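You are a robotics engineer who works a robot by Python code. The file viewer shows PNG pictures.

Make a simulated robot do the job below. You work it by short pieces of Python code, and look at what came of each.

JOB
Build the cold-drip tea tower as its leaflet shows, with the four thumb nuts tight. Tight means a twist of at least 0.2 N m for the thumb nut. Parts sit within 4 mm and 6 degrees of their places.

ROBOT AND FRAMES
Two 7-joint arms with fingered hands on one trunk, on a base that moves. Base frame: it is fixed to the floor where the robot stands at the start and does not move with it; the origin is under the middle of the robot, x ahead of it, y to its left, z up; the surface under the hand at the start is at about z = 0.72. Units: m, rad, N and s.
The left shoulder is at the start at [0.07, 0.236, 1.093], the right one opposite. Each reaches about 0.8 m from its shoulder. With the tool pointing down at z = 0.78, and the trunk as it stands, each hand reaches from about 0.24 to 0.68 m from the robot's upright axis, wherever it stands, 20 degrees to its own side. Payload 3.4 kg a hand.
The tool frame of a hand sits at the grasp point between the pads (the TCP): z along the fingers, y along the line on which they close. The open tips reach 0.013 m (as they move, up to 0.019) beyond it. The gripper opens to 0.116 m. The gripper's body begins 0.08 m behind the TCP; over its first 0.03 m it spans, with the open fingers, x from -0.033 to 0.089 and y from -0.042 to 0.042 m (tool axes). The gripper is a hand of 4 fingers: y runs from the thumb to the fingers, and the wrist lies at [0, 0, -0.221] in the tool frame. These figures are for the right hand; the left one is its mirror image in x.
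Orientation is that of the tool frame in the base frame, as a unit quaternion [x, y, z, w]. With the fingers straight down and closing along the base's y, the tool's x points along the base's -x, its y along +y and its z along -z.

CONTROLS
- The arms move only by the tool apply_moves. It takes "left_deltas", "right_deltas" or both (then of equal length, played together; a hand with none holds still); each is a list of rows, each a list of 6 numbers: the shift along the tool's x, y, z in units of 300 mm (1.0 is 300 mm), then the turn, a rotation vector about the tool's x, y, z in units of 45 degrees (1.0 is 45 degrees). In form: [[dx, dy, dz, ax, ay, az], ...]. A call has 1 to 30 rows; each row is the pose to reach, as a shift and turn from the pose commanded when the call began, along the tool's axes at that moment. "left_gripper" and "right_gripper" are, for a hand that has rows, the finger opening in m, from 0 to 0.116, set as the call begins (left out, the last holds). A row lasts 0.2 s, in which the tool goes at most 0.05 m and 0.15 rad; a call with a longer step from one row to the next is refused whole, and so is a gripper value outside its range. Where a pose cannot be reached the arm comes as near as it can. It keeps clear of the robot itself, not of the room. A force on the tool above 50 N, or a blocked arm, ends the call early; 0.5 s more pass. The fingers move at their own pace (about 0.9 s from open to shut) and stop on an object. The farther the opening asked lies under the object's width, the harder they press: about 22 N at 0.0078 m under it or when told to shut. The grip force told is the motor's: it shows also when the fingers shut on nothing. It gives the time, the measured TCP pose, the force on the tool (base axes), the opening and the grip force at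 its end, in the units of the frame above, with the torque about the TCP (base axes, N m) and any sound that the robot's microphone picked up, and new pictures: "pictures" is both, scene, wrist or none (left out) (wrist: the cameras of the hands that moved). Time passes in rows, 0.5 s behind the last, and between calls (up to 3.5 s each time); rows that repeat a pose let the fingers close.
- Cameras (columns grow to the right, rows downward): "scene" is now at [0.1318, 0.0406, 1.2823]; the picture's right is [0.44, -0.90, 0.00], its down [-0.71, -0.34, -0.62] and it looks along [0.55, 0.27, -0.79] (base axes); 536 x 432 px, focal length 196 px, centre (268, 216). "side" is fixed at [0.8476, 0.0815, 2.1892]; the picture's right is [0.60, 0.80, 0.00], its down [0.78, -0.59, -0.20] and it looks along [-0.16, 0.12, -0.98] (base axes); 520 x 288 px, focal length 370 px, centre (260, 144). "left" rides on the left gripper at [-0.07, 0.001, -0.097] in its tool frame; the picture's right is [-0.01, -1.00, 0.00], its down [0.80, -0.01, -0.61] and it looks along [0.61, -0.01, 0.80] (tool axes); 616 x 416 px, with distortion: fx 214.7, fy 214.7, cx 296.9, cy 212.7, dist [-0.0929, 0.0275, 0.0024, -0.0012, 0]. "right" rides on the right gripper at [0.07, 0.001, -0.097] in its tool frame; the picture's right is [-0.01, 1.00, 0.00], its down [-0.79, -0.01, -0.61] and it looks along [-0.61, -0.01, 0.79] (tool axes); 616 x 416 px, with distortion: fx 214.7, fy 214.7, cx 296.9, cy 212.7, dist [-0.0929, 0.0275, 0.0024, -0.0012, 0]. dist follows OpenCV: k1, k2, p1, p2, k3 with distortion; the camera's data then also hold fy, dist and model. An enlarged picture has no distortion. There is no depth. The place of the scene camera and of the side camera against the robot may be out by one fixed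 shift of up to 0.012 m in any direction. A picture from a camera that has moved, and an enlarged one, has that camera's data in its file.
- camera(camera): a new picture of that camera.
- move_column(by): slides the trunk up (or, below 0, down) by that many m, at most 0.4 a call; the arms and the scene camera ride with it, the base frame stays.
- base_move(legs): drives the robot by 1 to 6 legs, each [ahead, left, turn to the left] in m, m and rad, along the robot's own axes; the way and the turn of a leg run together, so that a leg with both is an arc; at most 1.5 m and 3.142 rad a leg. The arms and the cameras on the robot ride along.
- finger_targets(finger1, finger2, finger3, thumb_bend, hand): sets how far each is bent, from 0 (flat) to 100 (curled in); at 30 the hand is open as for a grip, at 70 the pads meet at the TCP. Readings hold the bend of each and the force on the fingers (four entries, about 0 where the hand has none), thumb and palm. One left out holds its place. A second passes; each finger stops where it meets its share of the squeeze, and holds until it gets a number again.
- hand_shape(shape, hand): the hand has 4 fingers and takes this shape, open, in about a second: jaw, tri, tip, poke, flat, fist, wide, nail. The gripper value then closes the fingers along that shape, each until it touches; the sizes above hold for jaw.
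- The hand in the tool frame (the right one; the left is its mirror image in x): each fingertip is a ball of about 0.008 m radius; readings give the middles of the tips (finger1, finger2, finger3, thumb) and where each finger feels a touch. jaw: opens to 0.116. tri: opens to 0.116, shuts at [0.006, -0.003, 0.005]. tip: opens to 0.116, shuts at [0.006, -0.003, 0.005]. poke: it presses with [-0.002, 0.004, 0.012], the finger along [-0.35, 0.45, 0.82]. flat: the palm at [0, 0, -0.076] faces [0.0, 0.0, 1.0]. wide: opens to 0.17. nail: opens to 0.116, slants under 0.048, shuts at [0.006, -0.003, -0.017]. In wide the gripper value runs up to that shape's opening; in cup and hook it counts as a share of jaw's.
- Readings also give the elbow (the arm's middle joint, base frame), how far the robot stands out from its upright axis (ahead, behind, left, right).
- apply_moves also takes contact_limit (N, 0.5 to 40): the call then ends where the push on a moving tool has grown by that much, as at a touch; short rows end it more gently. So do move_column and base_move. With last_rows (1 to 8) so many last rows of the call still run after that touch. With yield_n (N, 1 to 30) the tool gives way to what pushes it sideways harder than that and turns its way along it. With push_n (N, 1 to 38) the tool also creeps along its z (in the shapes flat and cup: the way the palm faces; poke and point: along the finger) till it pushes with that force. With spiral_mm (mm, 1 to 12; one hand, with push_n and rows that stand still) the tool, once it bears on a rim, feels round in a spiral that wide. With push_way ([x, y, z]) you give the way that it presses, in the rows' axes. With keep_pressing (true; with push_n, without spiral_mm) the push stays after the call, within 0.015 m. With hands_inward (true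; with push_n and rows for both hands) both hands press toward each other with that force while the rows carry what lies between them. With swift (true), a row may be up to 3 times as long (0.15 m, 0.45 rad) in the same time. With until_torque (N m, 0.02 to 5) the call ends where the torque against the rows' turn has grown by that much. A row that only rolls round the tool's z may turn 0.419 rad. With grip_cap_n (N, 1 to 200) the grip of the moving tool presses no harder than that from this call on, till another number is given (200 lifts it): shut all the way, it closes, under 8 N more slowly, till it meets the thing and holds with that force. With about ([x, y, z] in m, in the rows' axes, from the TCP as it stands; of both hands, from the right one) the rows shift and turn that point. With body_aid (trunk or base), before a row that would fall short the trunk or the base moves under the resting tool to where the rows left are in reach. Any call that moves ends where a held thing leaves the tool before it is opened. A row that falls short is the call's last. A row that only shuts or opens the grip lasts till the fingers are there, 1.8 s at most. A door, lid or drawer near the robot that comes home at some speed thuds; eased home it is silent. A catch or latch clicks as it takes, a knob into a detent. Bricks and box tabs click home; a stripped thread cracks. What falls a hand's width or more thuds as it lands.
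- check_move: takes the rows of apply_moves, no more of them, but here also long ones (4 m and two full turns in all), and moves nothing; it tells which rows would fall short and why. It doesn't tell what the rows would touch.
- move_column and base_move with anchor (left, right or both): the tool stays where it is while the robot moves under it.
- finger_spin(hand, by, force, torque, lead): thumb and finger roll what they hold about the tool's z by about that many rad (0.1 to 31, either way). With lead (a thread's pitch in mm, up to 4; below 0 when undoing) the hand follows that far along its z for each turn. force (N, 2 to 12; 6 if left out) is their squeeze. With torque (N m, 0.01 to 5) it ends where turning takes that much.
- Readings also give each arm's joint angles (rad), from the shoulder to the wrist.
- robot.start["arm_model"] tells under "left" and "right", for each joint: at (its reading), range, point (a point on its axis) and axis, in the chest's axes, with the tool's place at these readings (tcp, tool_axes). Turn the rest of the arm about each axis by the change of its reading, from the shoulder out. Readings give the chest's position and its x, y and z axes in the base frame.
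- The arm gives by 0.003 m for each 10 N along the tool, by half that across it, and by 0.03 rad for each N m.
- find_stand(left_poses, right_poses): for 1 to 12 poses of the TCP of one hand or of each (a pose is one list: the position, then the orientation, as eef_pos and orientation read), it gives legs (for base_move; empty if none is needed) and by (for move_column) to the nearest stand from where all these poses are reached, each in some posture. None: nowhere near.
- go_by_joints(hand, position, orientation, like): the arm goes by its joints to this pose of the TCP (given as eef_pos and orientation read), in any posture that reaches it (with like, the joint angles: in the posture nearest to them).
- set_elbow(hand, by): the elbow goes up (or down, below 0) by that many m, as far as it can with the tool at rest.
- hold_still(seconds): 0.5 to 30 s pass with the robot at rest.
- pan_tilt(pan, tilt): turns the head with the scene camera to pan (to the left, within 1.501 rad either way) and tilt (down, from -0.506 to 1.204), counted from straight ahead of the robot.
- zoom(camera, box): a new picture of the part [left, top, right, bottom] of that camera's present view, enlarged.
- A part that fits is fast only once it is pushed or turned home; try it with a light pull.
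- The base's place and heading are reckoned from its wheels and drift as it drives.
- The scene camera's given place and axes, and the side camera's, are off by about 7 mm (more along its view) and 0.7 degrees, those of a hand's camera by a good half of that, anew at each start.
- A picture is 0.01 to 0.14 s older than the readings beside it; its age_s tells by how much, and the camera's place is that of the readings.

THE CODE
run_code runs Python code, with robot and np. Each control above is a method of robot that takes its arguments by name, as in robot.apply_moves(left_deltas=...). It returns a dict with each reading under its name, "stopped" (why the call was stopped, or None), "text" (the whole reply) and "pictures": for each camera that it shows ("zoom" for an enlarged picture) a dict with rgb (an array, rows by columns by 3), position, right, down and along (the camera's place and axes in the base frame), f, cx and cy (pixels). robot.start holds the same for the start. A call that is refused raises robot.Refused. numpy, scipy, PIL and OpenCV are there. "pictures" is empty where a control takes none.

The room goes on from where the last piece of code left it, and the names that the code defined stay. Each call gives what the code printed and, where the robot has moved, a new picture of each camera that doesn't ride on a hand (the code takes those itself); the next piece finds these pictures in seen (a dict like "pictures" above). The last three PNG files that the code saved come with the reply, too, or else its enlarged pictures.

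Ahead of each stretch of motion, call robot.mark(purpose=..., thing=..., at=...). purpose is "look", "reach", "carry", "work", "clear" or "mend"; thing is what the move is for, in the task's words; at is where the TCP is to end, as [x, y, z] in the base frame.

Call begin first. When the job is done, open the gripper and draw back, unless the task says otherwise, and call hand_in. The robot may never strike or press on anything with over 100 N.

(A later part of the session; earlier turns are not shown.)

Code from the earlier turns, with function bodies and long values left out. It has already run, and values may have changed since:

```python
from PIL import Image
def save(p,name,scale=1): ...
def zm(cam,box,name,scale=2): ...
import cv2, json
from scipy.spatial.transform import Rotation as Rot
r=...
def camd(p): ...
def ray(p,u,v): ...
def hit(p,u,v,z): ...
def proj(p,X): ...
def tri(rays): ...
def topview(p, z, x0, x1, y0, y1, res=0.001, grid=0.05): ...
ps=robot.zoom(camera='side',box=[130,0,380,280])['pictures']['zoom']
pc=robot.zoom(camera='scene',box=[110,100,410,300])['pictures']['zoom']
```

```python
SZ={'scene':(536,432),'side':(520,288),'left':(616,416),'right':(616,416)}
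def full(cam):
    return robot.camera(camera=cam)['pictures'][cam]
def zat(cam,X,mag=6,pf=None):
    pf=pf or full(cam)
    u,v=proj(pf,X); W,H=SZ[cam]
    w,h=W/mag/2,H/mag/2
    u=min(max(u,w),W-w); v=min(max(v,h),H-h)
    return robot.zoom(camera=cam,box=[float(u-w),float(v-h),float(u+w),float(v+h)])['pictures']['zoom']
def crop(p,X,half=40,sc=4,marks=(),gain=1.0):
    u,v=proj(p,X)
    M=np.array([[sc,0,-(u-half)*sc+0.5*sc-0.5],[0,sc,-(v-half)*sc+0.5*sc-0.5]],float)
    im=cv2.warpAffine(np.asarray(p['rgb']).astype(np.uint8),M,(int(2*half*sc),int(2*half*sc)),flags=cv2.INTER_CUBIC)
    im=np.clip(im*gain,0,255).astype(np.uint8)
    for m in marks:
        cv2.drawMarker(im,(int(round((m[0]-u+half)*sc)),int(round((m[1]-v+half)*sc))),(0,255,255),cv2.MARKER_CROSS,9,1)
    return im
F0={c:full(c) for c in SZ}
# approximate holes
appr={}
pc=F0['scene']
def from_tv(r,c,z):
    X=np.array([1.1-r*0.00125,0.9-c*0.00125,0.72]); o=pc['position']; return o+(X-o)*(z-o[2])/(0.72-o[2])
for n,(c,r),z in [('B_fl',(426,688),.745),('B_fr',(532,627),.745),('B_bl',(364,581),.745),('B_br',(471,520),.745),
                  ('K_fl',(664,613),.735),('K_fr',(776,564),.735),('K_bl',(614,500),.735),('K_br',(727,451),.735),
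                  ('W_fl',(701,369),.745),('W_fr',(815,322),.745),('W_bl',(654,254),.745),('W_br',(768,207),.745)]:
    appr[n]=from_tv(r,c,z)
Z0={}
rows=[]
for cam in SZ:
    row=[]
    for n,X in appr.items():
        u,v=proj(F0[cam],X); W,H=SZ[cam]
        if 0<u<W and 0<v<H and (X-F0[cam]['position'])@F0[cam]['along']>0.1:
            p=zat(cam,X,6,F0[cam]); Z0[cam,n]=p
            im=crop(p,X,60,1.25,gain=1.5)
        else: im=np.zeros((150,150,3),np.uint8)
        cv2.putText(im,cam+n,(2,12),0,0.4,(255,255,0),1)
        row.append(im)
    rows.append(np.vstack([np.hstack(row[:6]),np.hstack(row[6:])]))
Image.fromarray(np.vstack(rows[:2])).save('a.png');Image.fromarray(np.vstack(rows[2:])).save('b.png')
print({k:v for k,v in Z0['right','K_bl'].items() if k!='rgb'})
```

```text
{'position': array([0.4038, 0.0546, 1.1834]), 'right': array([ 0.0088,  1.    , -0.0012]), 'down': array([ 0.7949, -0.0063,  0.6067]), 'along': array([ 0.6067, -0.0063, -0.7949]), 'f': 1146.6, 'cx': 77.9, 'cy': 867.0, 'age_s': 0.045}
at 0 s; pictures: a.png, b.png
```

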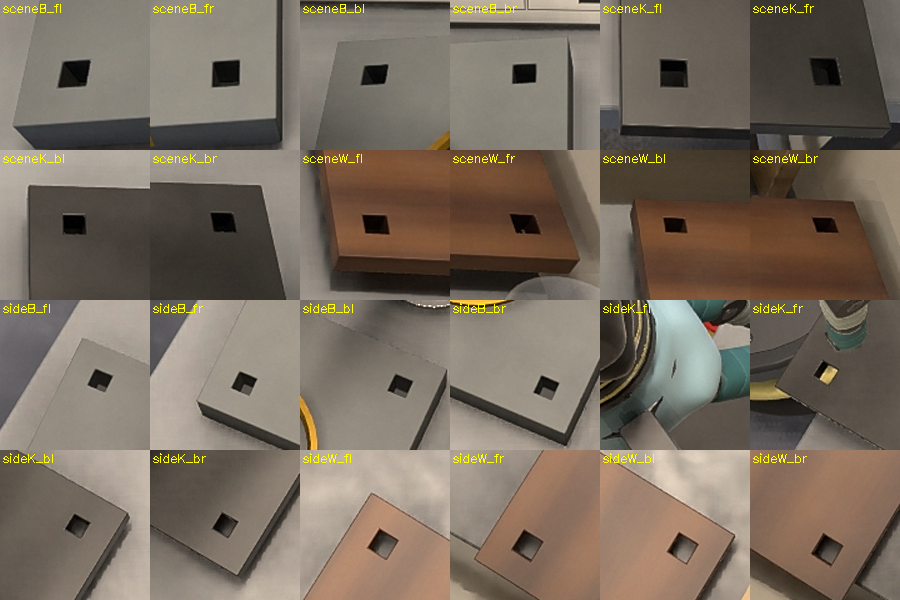

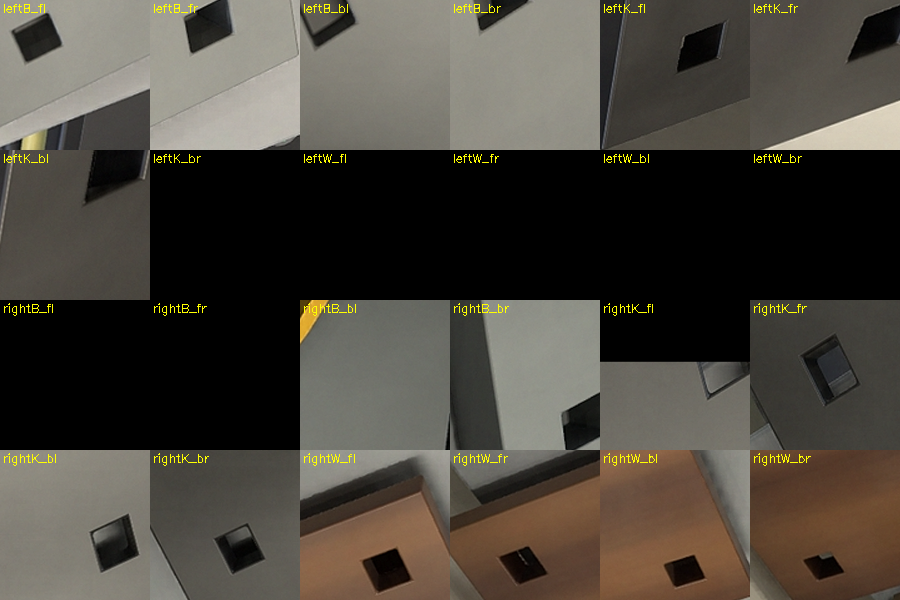

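```python
from scipy.optimize import minimize, least_squares
from scipy.ndimage import map_coordinates, gaussian_filter
def gray(p): return np.asarray(p['rgb']).astype(float).mean(-1)
def sqpts(C,s,yaw,n=12):
    a=np.array([np.cos(yaw),np.sin(yaw),0]);b=np.array([-np.sin(yaw),np.cos(yaw),0])
    t=np.linspace(-0.8,0.8,n)[:,None]; P=[];N=[]
    for e,f in((a,b),(-a,b),(b,a),(-b,a)):
        P.append(C+e*s/2+f*t*s/2);N.append(np.tile(e,(n,1)))
    return np.vstack(P),np.vstack(N)
def fit_hole(p,X,s=0.011,yaw=0.44,rng=0.004,step=0.0007,sig=0.8):
    G=np.log(gaussian_filter(gray(p),sig)+8)
    X=np.array(X,float)
    def sc(q,d=1.5):
        P,N=sqpts(X+[q[0],q[1],0],q[2],q[3])
        uv=proj(p,P); n=proj(p,P+N*1e-3)-uv; n/=np.linalg.norm(n,axis=1)[:,None]
        o=map_coordinates(G,[(uv+n*d)[:,1]-.5,(uv+n*d)[:,0]-.5],order=1,mode='nearest')
        i=map_coordinates(G,[(uv-n*d)[:,1]-.5,(uv-n*d)[:,0]-.5],order=1,mode='nearest')
        return -np.mean(np.tanh((o-i)*3))
    best=min(((sc([dx,dy,s,yaw],2.5),dx,dy) for dx in np.arange(-rng,rng+1e-9,step) for dy in np.arange(-rng,rng+1e-9,step)))
    S=np.array([1e-3,1e-3,1e-3,0.1])
    q0=np.array([best[1],best[2],s,yaw])/S
    r=minimize(lambda q:sc(q*S),q0,method='Nelder-Mead',options=dict(initial_simplex=np.vstack([q0,q0+0.4*np.eye(4)]),xatol=1e-2,fatol=1e-4))
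    q=r.x*S
    return X+[q[0],q[1],0],q[2],q[3],-r.fun
obs={}
init={'left':{'B_fl':(37,37),'B_fr':(59,25),'B_bl':(28,20),'B_br':(52,3),'K_fl':(102,46),'K_fr':(128,35),'K_bl':(115,24)},
      'right':{'B_br':(137,125),'K_fr':(81,70),'K_bl':(114,93),'K_br':(90,98),'W_fl':(87,121),'W_fr':(73,116),'W_bl':(85,121),'W_br':(73,116)},
      'side':{'B_fl':(100,80),'B_fr':(94,83),'B_bl':(100,85),'B_br':(96,87),'K_fr':(76,72),'K_bl':(77,75),'K_br':(75,75),'W_fl':(83,93),'W_fr':(78,95),'W_bl':(83,98),'W_br':(78,99)},
      'scene':{n:(74,74) for n in appr}}
tiles=[]
for cam in init:
    for n,(u,v) in init[cam].items():
        p=Z0[cam,n]; X=appr[n]; uv=proj(p,X)+(np.array([u,v])-75)/1.25
        X1=hit(p,*uv,X[2]); C,s,yaw,q=fit_hole(p,X1,0.0115,0.44,0.002,0.001)
        obs[cam,n]=(p,proj(p,C))
        print(cam,n,C.round(4),round(s,4),round(yaw,3),round(q,2))
        im=crop(p,C,30,2,marks=[proj(p,C)],gain=1.5);tiles.append(im)
while len(tiles)%8: tiles.append(tiles[0]*0)
Image.fromarray(np.vstack([np.hstack(tiles[i:i+8]) for i in range(0,len(tiles),8)])).save('a.png')
```

```text
left B_fl [0.246  0.3651 0.745 ] 0.0108 0.513 0.98
left B_fr [0.3205 0.2355 0.745 ] 0.0106 0.515 0.99
left B_bl [0.3759 0.4396 0.745 ] 0.011 0.505 0.95
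left B_br [0.4503 0.3097 0.745 ] 0.0108 0.515 0.97
left K_fl [0.3356 0.0658 0.735 ] 0.0104 0.416 0.67
left K_fr [ 0.3967 -0.072   0.735 ] 0.009 0.444 0.99
left K_bl [0.4755 0.128  0.735 ] 0.0091 0.629 0.73
right B_br [0.4469 0.3201 0.745 ] 0.0112 0.497 0.99
right K_fr [ 0.387  -0.0652  0.735 ] 0.0109 0.406 0.87
right K_bl [0.4703 0.1413 0.735 ] 0.011 0.401 0.97
right K_br [ 0.5319 -0.0037  0.735 ] 0.0109 0.416 0.94
right W_fl [0.6315 0.0274 0.745 ] 0.0118 0.388 1.0
right W_fr [ 0.6882 -0.1154  0.745 ] 0.0116 0.377 1.0
right W_bl [0.7748 0.0845 0.745 ] 0.0115 0.4 1.0
right W_br [ 0.8312 -0.0584  0.745 ] 0.012 0.41 0.88
side B_fl [0.2463 0.3621 0.745 ] 0.0107 0.51 0.98
side B_fr [0.3183 0.2321 0.745 ] 0.0108 0.52 0.98
side B_bl [0.3765 0.4343 0.745 ] 0.0109 0.511 0.97
side B_br [0.4486 0.3043 0.745 ] 0.011 0.503 0.97
side K_fr [ 0.3884 -0.066   0.735 ] 0.0126 0.486 0.37
side K_bl [0.4672 0.1309 0.735 ] 0.0106 0.409 0.93
side K_br [ 0.5257 -0.0075  0.735 ] 0.0103 0.412 0.96
side W_fl [0.6269 0.0219 0.745 ] 0.0126 0.38 0.89
side W_fr [ 0.6819 -0.1166  0.745 ] 0.0125 0.391 0.89
side W_bl [0.7657 0.0767 0.745 ] 0.0129 0.373 0.84
side W_br [ 0.8206 -0.0618  0.745 ] 0.0123 0.393 0.93
scene B_fl [0.2354 0.3535 0.745 ] 0.0102 0.521 1.0
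scene B_fr [0.3087 0.2264 0.745 ] 0.0101 0.529 1.0
scene B_bl [0.363  0.4272 0.745 ] 0.01 0.519 1.0
scene B_br [0.4364 0.2998 0.745 ] 0.0097 0.504 1.0
scene K_fl [0.3288 0.0697 0.735 ] 0.0097 0.42 1.0
scene K_fr [ 0.3891 -0.0669  0.735 ] 0.0097 0.434 0.99
scene K_bl [0.4659 0.1305 0.735 ] 0.009 0.45 1.0
scene K_br [ 0.5265 -0.0065  0.735 ] 0.0089 0.436 1.0
scene W_fl [0.6167 0.0241 0.745 ] 0.0105 0.405 1.0
scene W_fr [ 0.6732 -0.1117  0.745 ] 0.0105 0.389 0.99
scene W_bl [0.7534 0.0804 0.745 ] 0.0104 0.411 1.0
scene W_br [ 0.8096 -0.0557  0.745 ] 0.0106 0.426 1.0
at 0 s; pictures: a.png
```

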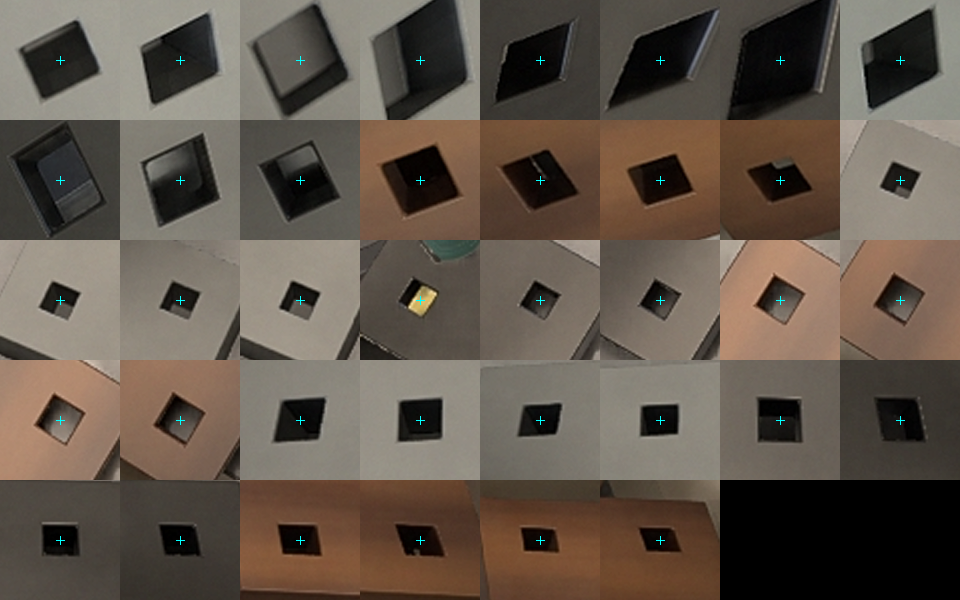

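```python
CORR={c:np.zeros(6) for c in SZ}   # shift (cam axes), rotvec (cam axes)
def fix(p,cam,c=None):
    c=CORR[cam] if c is None else c
    R=np.stack([p['right'],p['down'],p['along']],1).astype(float)
    U,_,Vt=np.linalg.svd(R);R=U@Vt
    q=dict(p); q['position']=np.array(p['position'])+R@c[:3]
    R2=R@Rot.from_rotvec(c[3:]).as_matrix()
    q['right'],q['down'],q['along']=R2[:,0],R2[:,1],R2[:,2]
    return q
SG={'fl':(-1,1),'fr':(-1,-1),'bl':(1,1),'br':(1,-1)}
def corner(pl,n,d):
    a,b=SG[n];x,y,z,t=pl
    return np.array([x+d/2*(a*np.cos(t)-b*np.sin(t)),y+d/2*(a*np.sin(t)+b*np.cos(t)),z])
cams=list(SZ)
PRI={'scene':[.008,.008,.010,.009,.009,.009],'side':[.008,.008,.010,.009,.009,.009],'left':[.003,.003,.004,.006,.006,.006],'right':[.003,.003,.004,.006,.006,.006]}
def res(x):
    C={c:x[6*i:6*i+6] for i,c in enumerate(cams)}
    PL={k:x[24+4*i:28+4*i] for i,k in enumerate('BKW')}; d=x[36]
    r=[]
    for (cam,n),(p,uv) in obs.items():
        r+=list((proj(fix(p,cam,C[cam]),corner(PL[n[0]],n[2:],d))-uv)/(1.5 if cam in('left','right') else 0.7))
    for c in cams: r+=list(C[c]/PRI[c])
    return np.array(r)
x0=np.r_[np.zeros(24),[.348,.337,.745,.515],[.43,.03,.735,.41],[.725,-.02,.745,.39],0.15]
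r=least_squares(res,x0,x_scale=0.01,loss='soft_l1')
x=r.x; cov=np.linalg.inv(r.jac.T@r.jac); sd=np.sqrt(np.diag(cov))
np.set_printoptions(precision=4,suppress=True,linewidth=150)
for i,c in enumerate(cams): CORR[c]=x[6*i:6*i+6]; print(c,CORR[c],sd[6*i:6*i+6])
print(x[24:36].reshape(3,4),sd[24:36],x[36],sd[36])
print(res(x).round(1))
```

```text
scene [-0.0035 -0.018  -0.0038 -0.0043  0.0054  0.0075] [0.0031 0.0038 0.0039 0.0025 0.0034 0.0039]
side [ 0.0047 -0.0012 -0.0012  0.0018 -0.001  -0.0056] [0.0066 0.0055 0.0078 0.0035 0.0044 0.0048]
left [ 0.0005  0.0017 -0.0014  0.0008  0.0014  0.0099] [0.0026 0.0033 0.0032 0.0041 0.0033 0.0044]
right [-0.0007 -0.0016  0.0103 -0.0001 -0.0007 -0.0061] [0.0026 0.0029 0.0037 0.0033 0.004  0.0045]
[[ 0.3478  0.3356  0.7516  0.5126]
 [ 0.4323  0.0365  0.7517  0.4068]
 [ 0.725  -0.0142  0.7518  0.3831]] [0.0032 0.0024 0.0051 0.0049 0.0033 0.0029 0.0051 0.0048 0.004  0.0033 0.0052 0.0049] 0.1484714933987486 0.0010894858730922622
[-0.   0.2  0.  -0.   0.1 -0.1  0.3 -0.3 -1.9  0.6  0.4 -0.5  0.   0.3 -0.2 -0.5  0.1  0.1  0.1  0.1  0.2  0.2  0.1  0.1 -0.  -0.2 -0.1 -0.  -0.3
  0.   0.   0.  -0.   0.4  0.1 -0.3  0.   0.1 -0.7 -1.1 -0.1  0.5  0.3  0.2  0.2  0.3 -0.   0.1  0.2 -0.4  0.  -0.2 -0.1 -0.3 -0.1 -0.1 -0.   0.2
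 -0.5  0.3 -0.1 -0.1 -0.  -0.4  0.6  0.2  0.   0.3 -0.  -0.2  0.2  0.3  0.1  0.1 -0.1 -0.2 -0.4 -2.2 -0.4 -0.5  0.6  0.8  0.6 -0.1 -0.1  0.2 -0.1
 -0.6  0.2  0.6 -0.4  0.1  0.2  1.7 -0.2 -0.5  2.6 -0.  -0.1 -1. ]
at 0 s; pictures: none, as the robot has not moved
```

```python
def zs(cam,X,mag,name,scale=1.8,gain=1.0):
    p=zat(cam,X,mag); im=Image.fromarray(np.clip(np.asarray(p['rgb'])*gain,0,255).astype(np.uint8))
    im.resize((int(im.width*scale),int(im.height*scale)),Image.LANCZOS).save(name); return p
pa=zs('left',[0.42,0.08,0.74],3.5,'a.png',gain=1.6)
pb=zs('right',[0.72,0.0,0.74],4,'b.png',gain=1.4)
pc=zs('right',[0.87,0.12,0.82],4,'c.png',gain=1.4)
```

```text
at 0 s; pictures: a.png, b.png, c.png
```

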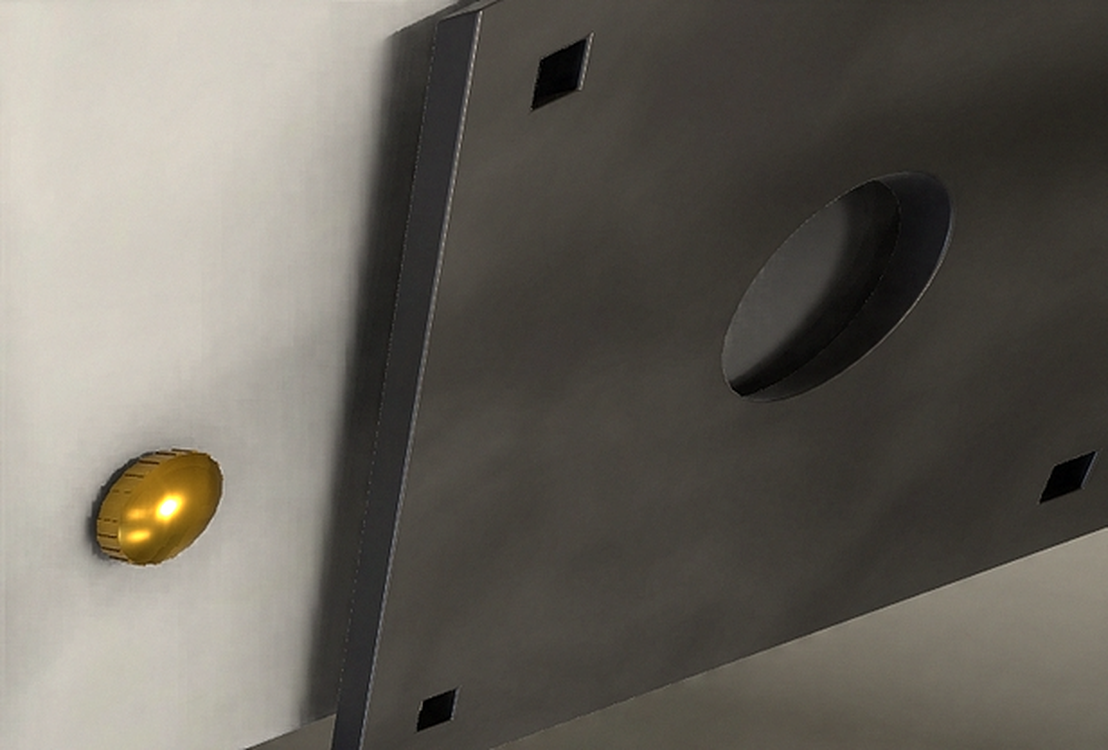

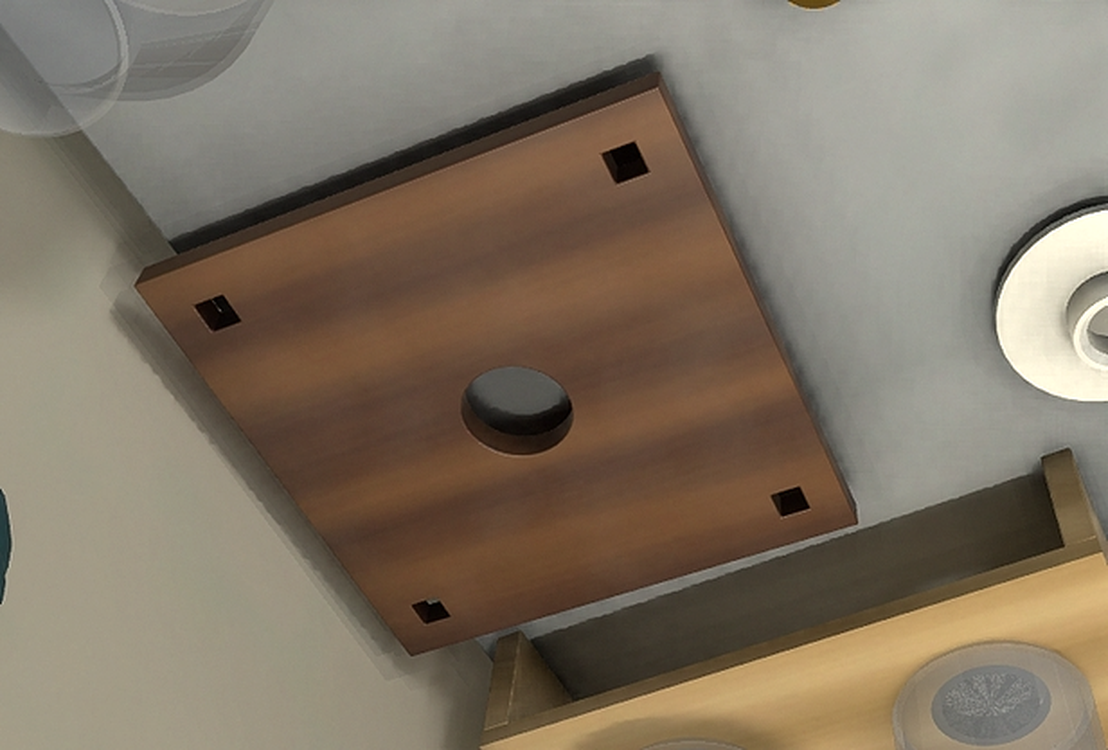

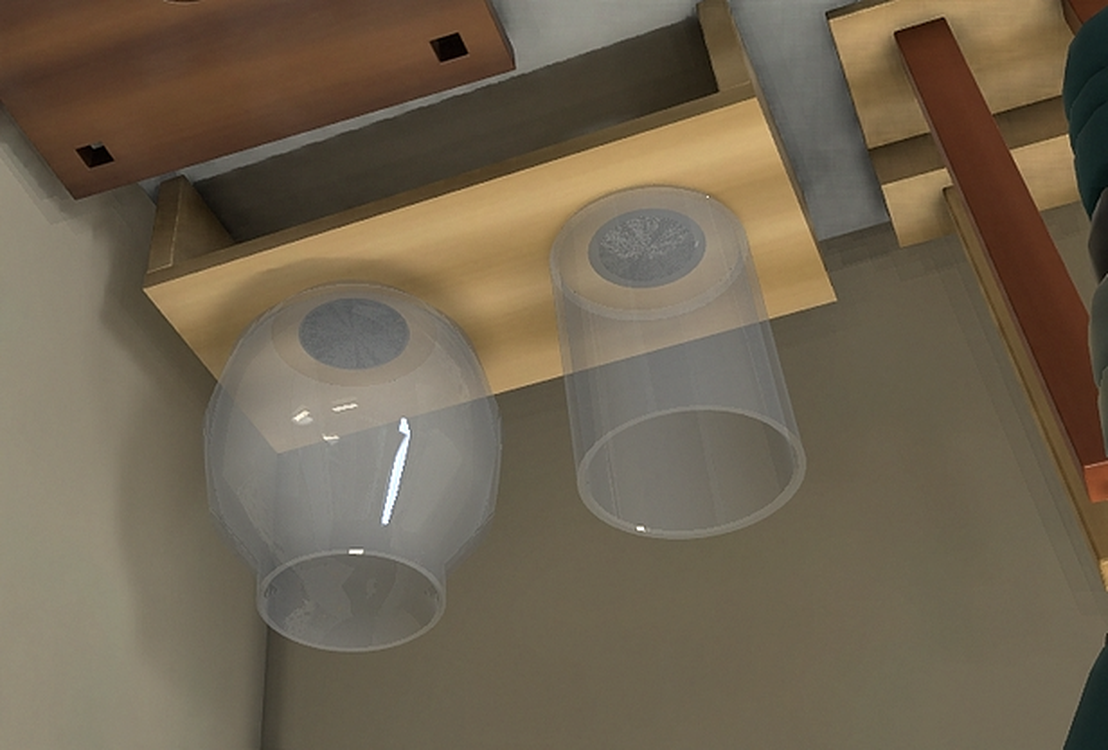

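```python
pa=zs('scene',[0.80,0.36,0.90],6,'a.png',2,gain=1.4)
pb=zs('side',[0.80,0.34,0.88],6,'b.png',2,gain=1.3)
pc=zs('scene',[0.79,0.30,0.79],6,'c.png',2,gain=1.4)
```

```text
at 0 s; pictures: a.png, b.png, c.png
```

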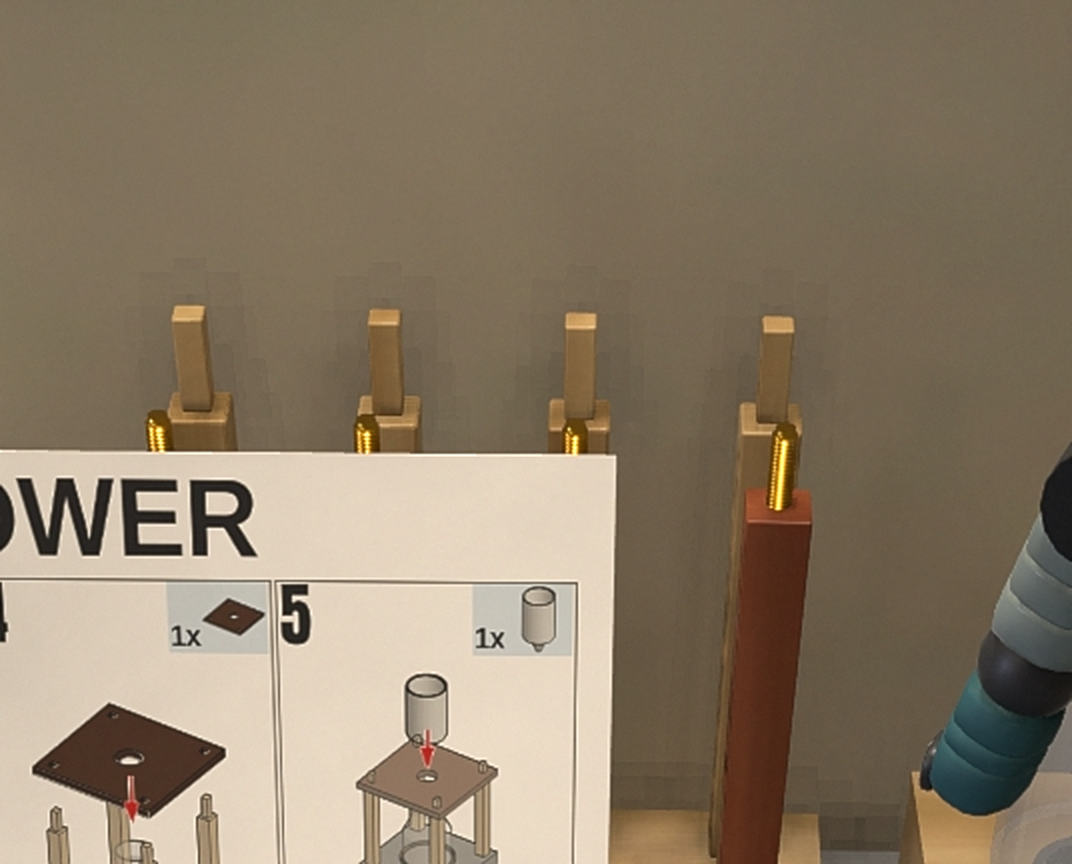

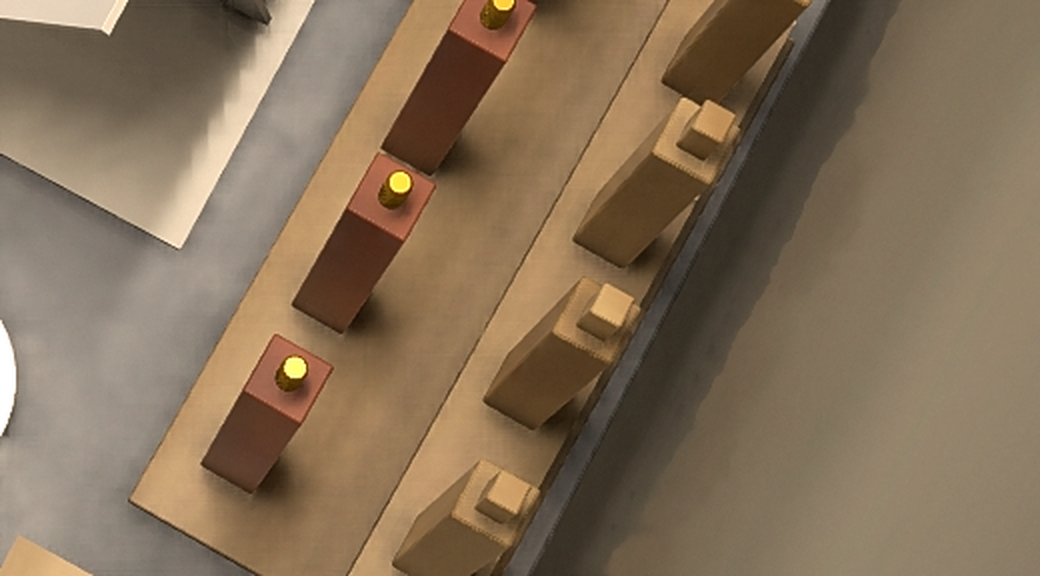

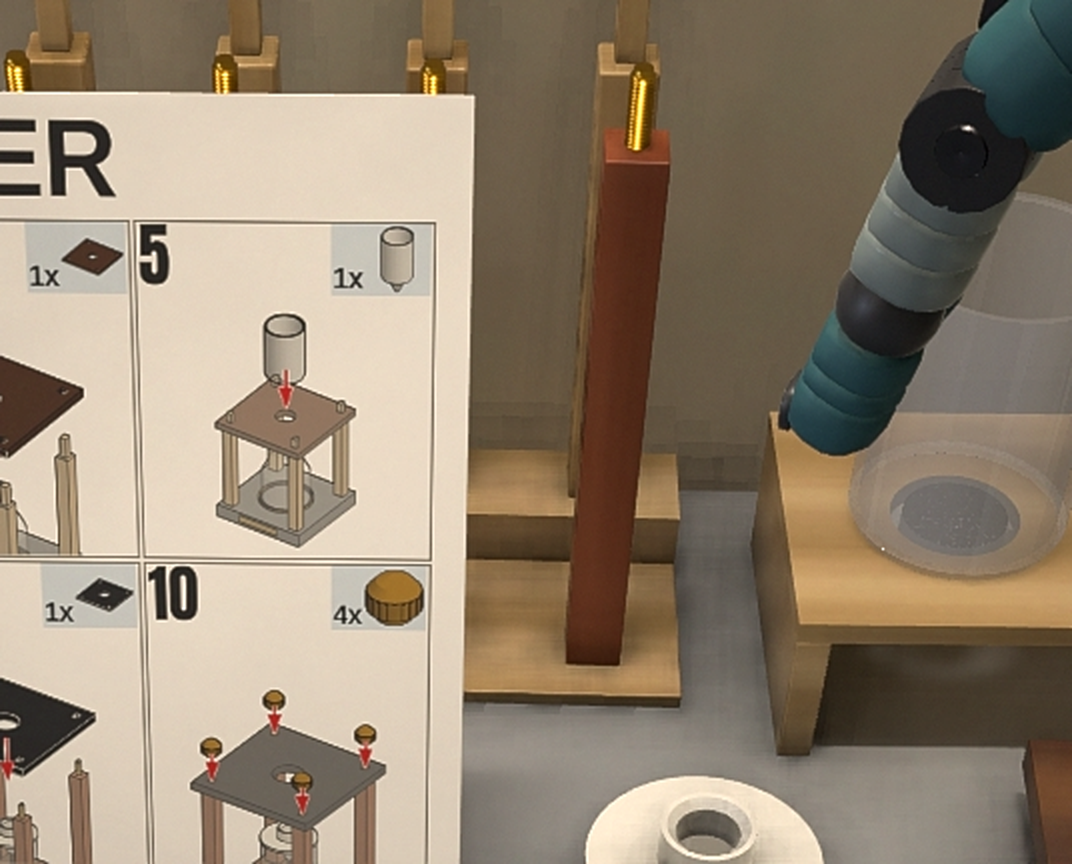

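```python
def T(*items):
    rs=[ray(fix(p,cam),u/s,v/s) for p,cam,s,u,v in items]
    X,e=tri(rs); return X,np.round(e,4)
S=lambda p,u,v,s=2:(p,'scene',s,u,v); D=lambda p,u,v,s=2:(p,'side',s,u,v)
print('L4 top',T(S(pa,778,324),D(pb,508,493)))
print('L3 top',T(S(pa,581,320),D(pb,613,306)))
print('L2 top',T(S(pa,385,317),D(pb,715,121)))
print('L4 shoulder FR corner',T(S(pa,802,432),D(pb,503,545)), 'FL',T(S(pa,738,432),D(pb,456,506)))
print('D4 top',T(S(pa,785,430),D(pb,295,368)))
print('D3 top',T(S(pa,575,427),D(pb,401,182)))
print('D2 top',T(S(pa,367,422),D(pb,503,2)))
print('D4 sh FL',T(S(pa,747,522),D(pb,276,336)),'FR',T(S(pa,812,522),D(pb,247,391)),'BR',T(S(pa,811,491),D(pb,299,421)))
print('D4 foot FR',T(S(pc,619,665),D(pb,202,464)))
print('rack FR top',T(S(pc,680,695),D(pb,130,499)))
pd=zs('side',[0.74,0.48,0.88],6,'a.png',2,gain=1.3)
pe=zs('side',[0.86,0.10,0.84],5,'b.png',2,gain=1.3)
pf=zs('scene',[0.86,0.10,0.84],6,'c.png',2,gain=1.5)
```

```text
L4 top (array([0.845 , 0.2946, 0.944 ]), array([0.0002, 0.0002]))
L3 top (array([0.8213, 0.3513, 0.9439]), array([0.0001, 0.0001]))
L2 top (array([0.7972, 0.4078, 0.9438]), array([0.0002, 0.0002]))
L4 shoulder FR corner (array([0.8561, 0.2889, 0.906 ]), array([0.0014, 0.0014])) FL (array([0.8366, 0.2936, 0.9118]), array([0.0084, 0.0084]))
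D4 top (array([0.7813, 0.2678, 0.9463]), array([0.0001, 0.0001]))
D3 top (array([0.7573, 0.3245, 0.9459]), array([0.0003, 0.0003]))
D2 top (array([0.7336, 0.3805, 0.946 ]), array([0.0001, 0.0001]))
D4 sh FL (array([0.7693, 0.2728, 0.9227]), array([0.0002, 0.0002])) FR (array([0.777 , 0.2557, 0.923 ]), array([0.0004, 0.0004])) BR (array([0.7929, 0.2623, 0.9233]), array([0.0005, 0.0005]))
D4 foot FR (array([0.7762, 0.2552, 0.7312]), array([0.0001, 0.0001]))
rack FR top (array([0.771 , 0.2294, 0.7307]), array([0.0001, 0.0001]))
at 0 s; pictures: a.png, b.png, c.png
```

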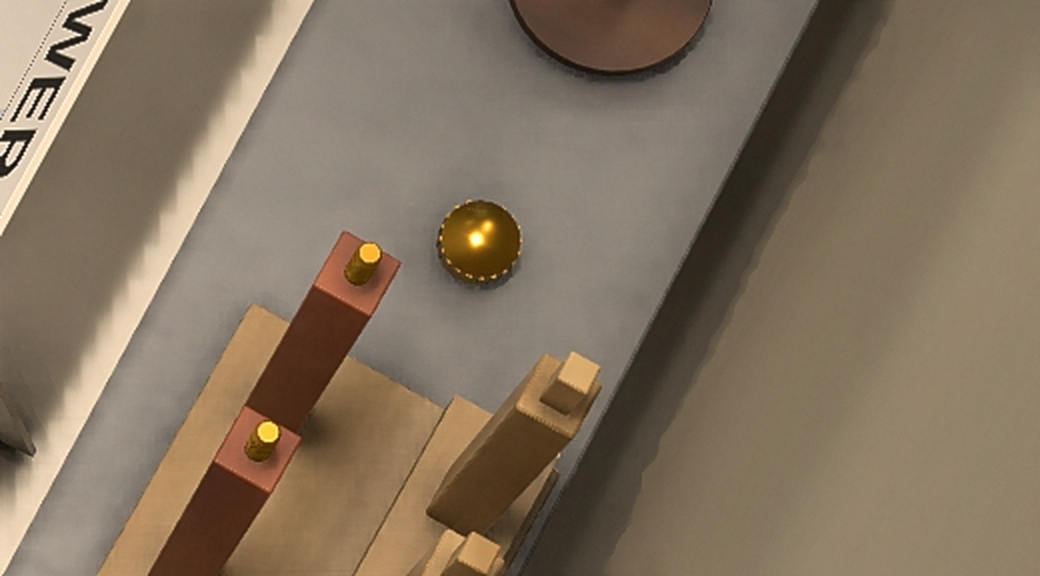

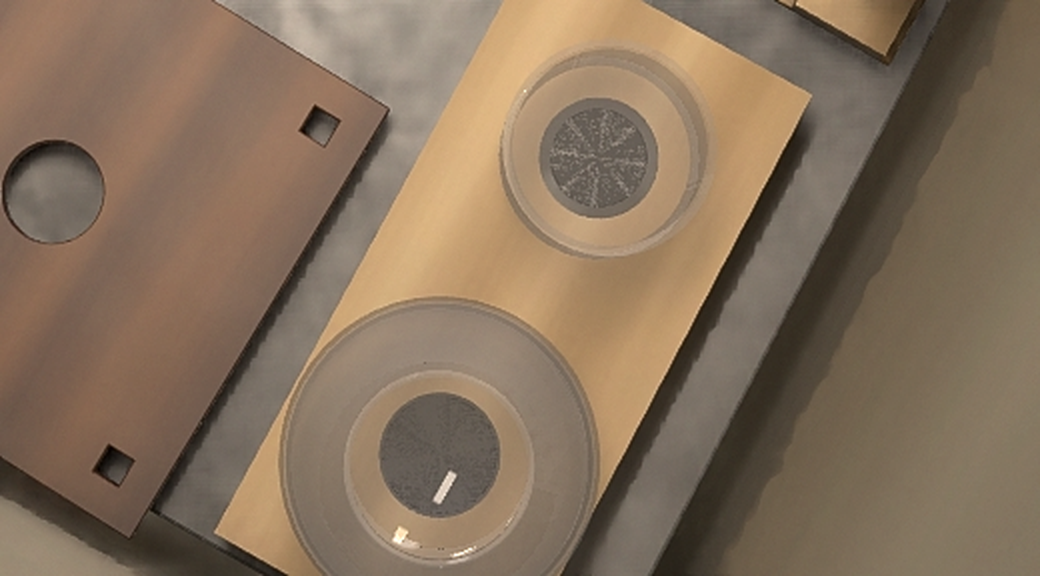

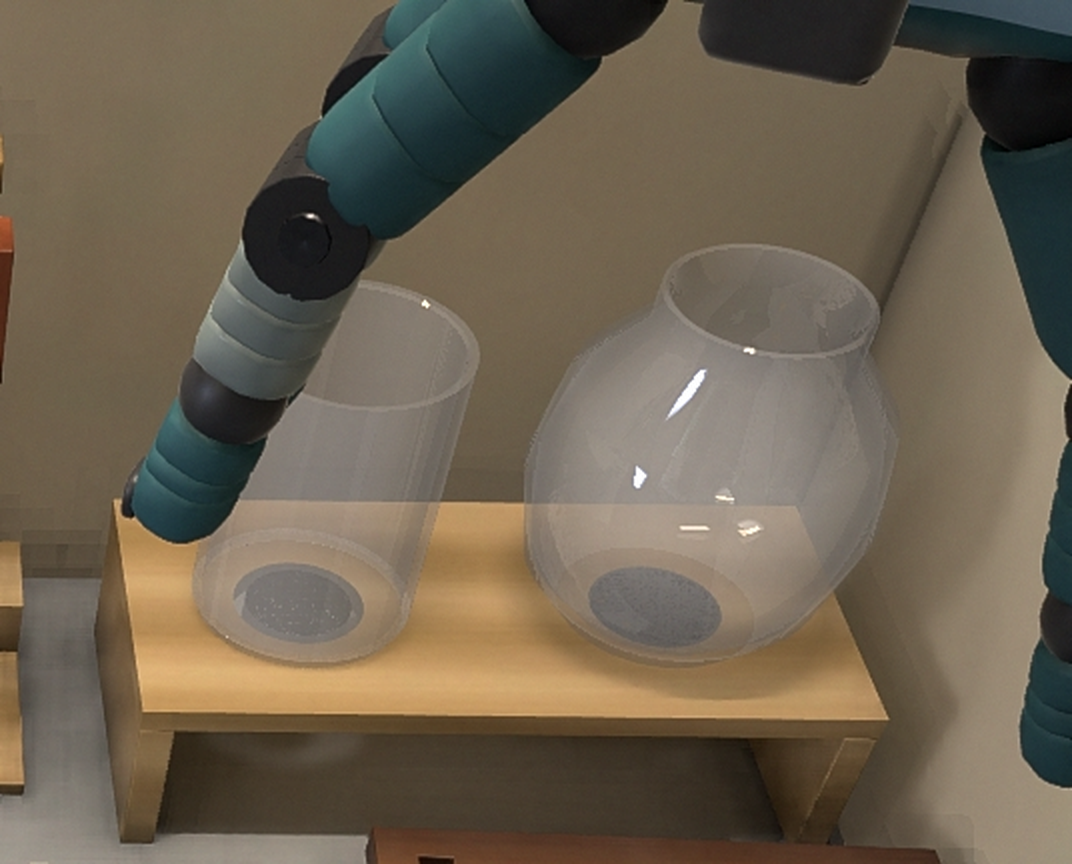

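```python
print('L1',T(S(pa,189,313),D(pd,578,372)),'D1',T(S(pa,158,417),D(pd,371,253)))
print('L1 shoulder FR',T(S(pa,234,421),D(pd,517,406)),'foot',hit(fix(pd,'side'),427/2,513/2,0.75))
print('stand FR',T(S(pf,888,720),D(pe,215,532)),'BL',T(S(pf,114,500),D(pe,813,96)))
def circ(items,z0,fixz=False):
    pts=[(fix(p,cam),u/s,v/s) for p,cam,s,L in items for u,v in L]
    H=np.array([hit(p,u,v,z0) for p,u,v in pts]); c=H.mean(0)
    def f(q):
        z=z0 if fixz else q[3]
        return [np.linalg.norm(hit(p,u,v,z)[:2]-q[:2])-q[2] for p,u,v in pts]
    r=least_squares(f,[c[0],c[1],np.linalg.norm(H-c,axis=1).mean(),z0],x_scale=0.01)
    return r.x,np.abs(r.fun).max().round(4)
print('globe rim outer',circ([(pf,'scene',2,[(662,290),(750,243),(882,315),(800,357),(700,333),(840,268)]),(pe,'side',2,[(344,466),(440,369),(535,466),(440,566)])],0.91))
print('globe hole',circ([(pf,'scene',2,[(589,602),(650,566),(722,613),(662,648)]),(pe,'side',2,[(379,454),(440,392),(501,454),(440,517)])],0.79))
print('globe belly',circ([(pe,'side',2,[(279,458),(440,296),(600,458),(326,345),(553,345)])],0.85,True))
print('chamber rim outer',circ([(pf,'scene',2,[(375,282),(480,355),(380,410),(445,305),(450,397),(320,403)]),(pe,'side',2,[(502,148),(608,43),(714,148),(608,257)])],0.89))
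print('chamber hole',circ([(pf,'scene',2,[(233,602),(296,563),(364,606),(300,644)]),(pe,'side',2,[(539,157),(599,98),(659,157),(599,218)])],0.79))
pg=zs('scene',[0.55,-0.11,0.78],5,'a.png',2,gain=1.5)
ph=zs('side',[0.55,-0.11,0.78],6,'b.png',2,gain=1.3)
pi_=zs('right',[0.55,-0.11,0.78],4,'c.png',2,gain=1.3)
```

```text
L1 (array([0.7727, 0.4639, 0.9441]), array([0.0001, 0.0001])) D1 (array([0.7095, 0.4375, 0.9462]), array([0.0003, 0.0003]))
L1 shoulder FR (array([0.7687, 0.4505, 0.9149]), array([0.0015, 0.0015])) foot [0.7679 0.4525 0.75  ]
stand FR (array([ 0.8636, -0.0362,  0.7839]), array([0., 0.])) BL (array([0.8705, 0.2379, 0.7832]), array([0., 0.]))
globe rim outer (array([0.891 , 0.0469, 0.0325, 0.8993]), np.float64(0.0009))
globe hole (array([0.8911, 0.0466, 0.0227, 0.7841]), np.float64(0.0004))
globe belly (array([0.8906, 0.0472, 0.0565, 0.85  ]), np.float64(0.0001))
chamber rim outer (array([0.8406, 0.1585, 0.0371, 0.8829]), np.float64(0.0006))
chamber hole (array([0.8404, 0.1593, 0.0226, 0.7837]), np.float64(0.0003))
at 0 s; pictures: a.png, b.png, c.png
```

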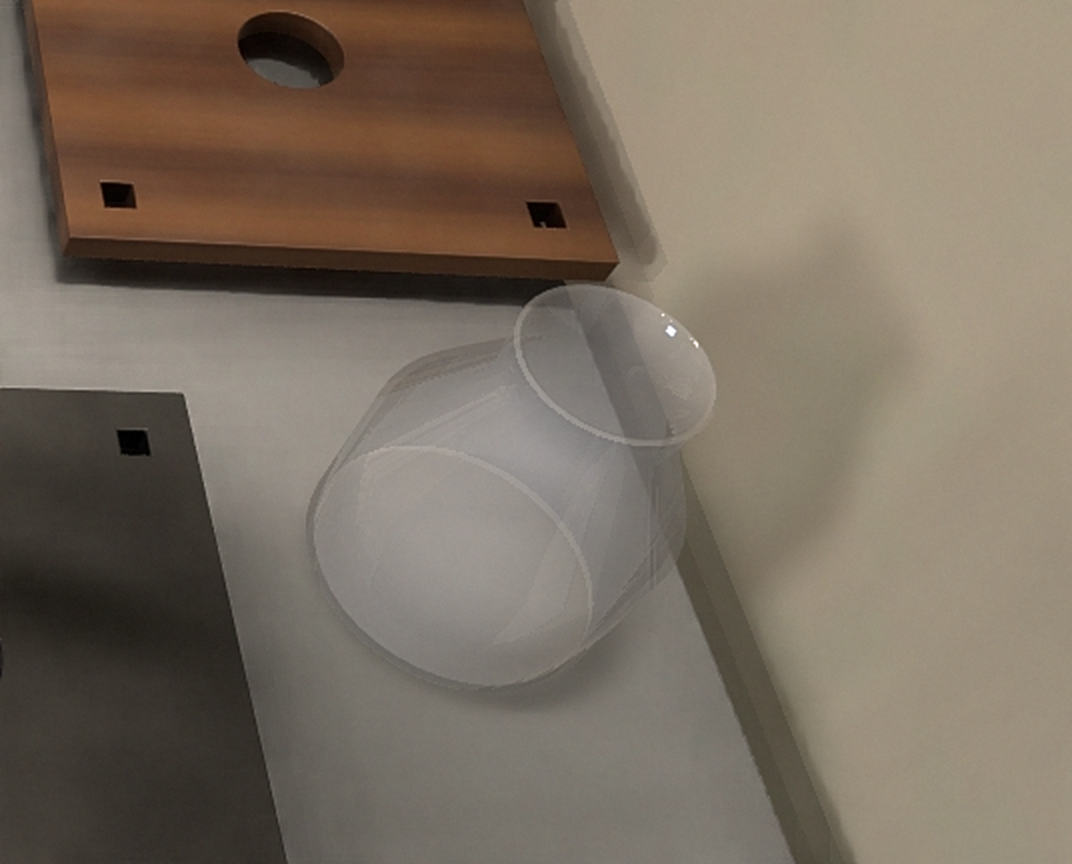

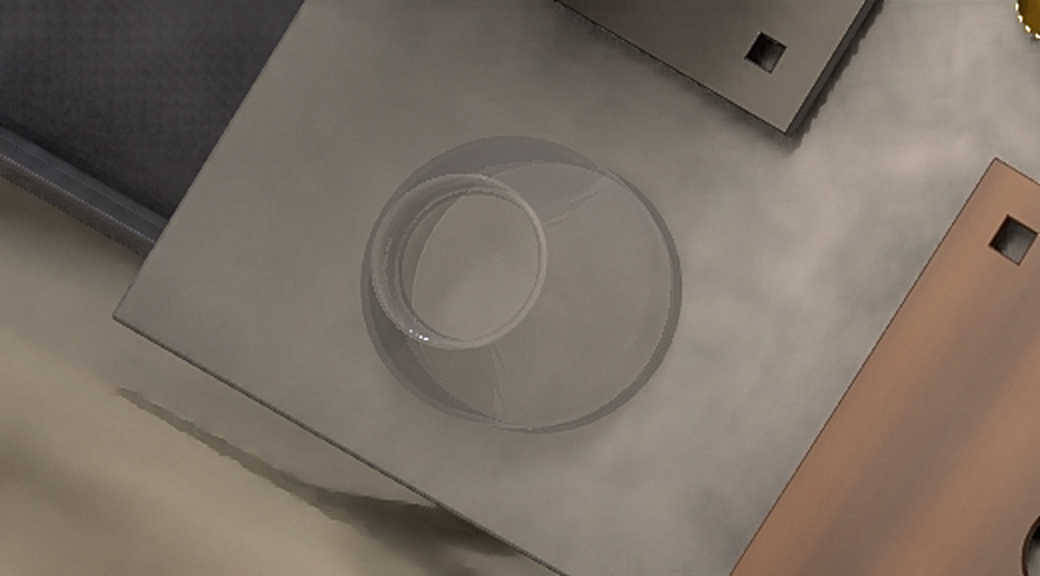

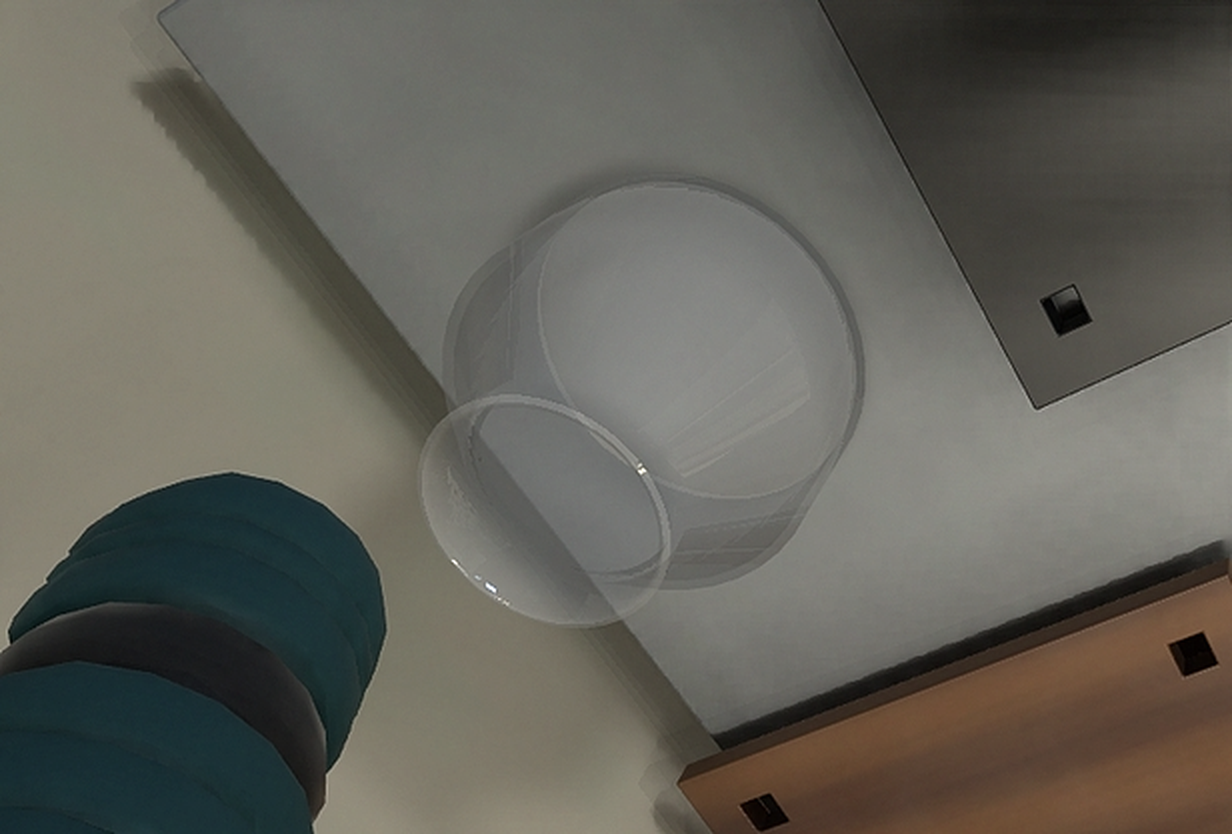

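```python
Rr=lambda p,u,v,s=2:(p,'right',s,u,v); Ll=lambda p,u,v,s=2:(p,'left',s,u,v)
print('carafe rim outer',circ([(pg,'scene',2,[(513,335),(580,283),(717,390),(650,447),(680,322),(550,405)]),(ph,'side',2,[(371,261),(460,173),(547,261),(460,349)]),(pi_,'right',2,[(418,485),(510,393),(672,535),(580,628)])],0.85))
print('carafe foot',circ([(pg,'scene',2,[(313,530),(415,445),(594,600),(490,686)]),(pi_,'right',2,[(537,300),(665,182),(858,370),(730,499)])],0.73))
print('table corner',T(D(ph,117,316),Rr(pi_,158,18)))
print('K br corner',T(S(pg,184,393),D(ph,787,133),Rr(pi_,1035,409)))
print('W fl corner top',T(S(pg,68,238),D(ph,996,159)),'bottom', T(S(pg,66,255),Rr(pi_,1228,562)))
print('W fr corner top',T(S(pg,619,263),Rr(pi_,677,782)),'bottom',T(S(pg,607,279),Rr(pi_,685,765)))
print('W hole',circ([(pg,'scene',2,[(238,42),(280,12),(344,58),(303,88)]),(pe,'side',2,[(2,191),(53,140),(105,191),(53,243)])],0.75))
pj=zs('scene',[0.315,0.49,0.76],6,'a.png',2,gain=1.5)
pk=zs('side',[0.315,0.49,0.76],6,'b.png',2,gain=1.3)
pl=zs('left',[0.315,0.49,0.76],5,'c.png',2,gain=1.1)
```

```text
carafe rim outer (array([ 0.5466, -0.1073,  0.0267,  0.8436]), np.float64(0.0005))
carafe foot (array([ 0.5471, -0.1079,  0.0432,  0.7278]), np.float64(0.0002))
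table corner (array([ 0.467, -0.225,  0.725]), array([0.0004, 0.0004]))
K br corner (array([ 0.5555, -0.0124,  0.752 ]), array([0.0002, 0.0006, 0.0003]))
W fl corner top (array([0.6032, 0.038 , 0.7506]), array([0.0003, 0.0003])) bottom (array([0.605 , 0.0371, 0.7392]), array([0.0004, 0.0004]))
W fr corner top (array([ 0.6724, -0.1359,  0.752 ]), array([0., 0.])) bottom (array([ 0.6711, -0.1356,  0.744 ]), array([0.0001, 0.0001]))
W hole (array([ 0.7247, -0.0141,  0.0194,  0.7522]), np.float64(0.0004))
at 0 s; pictures: a.png, b.png, c.png
```

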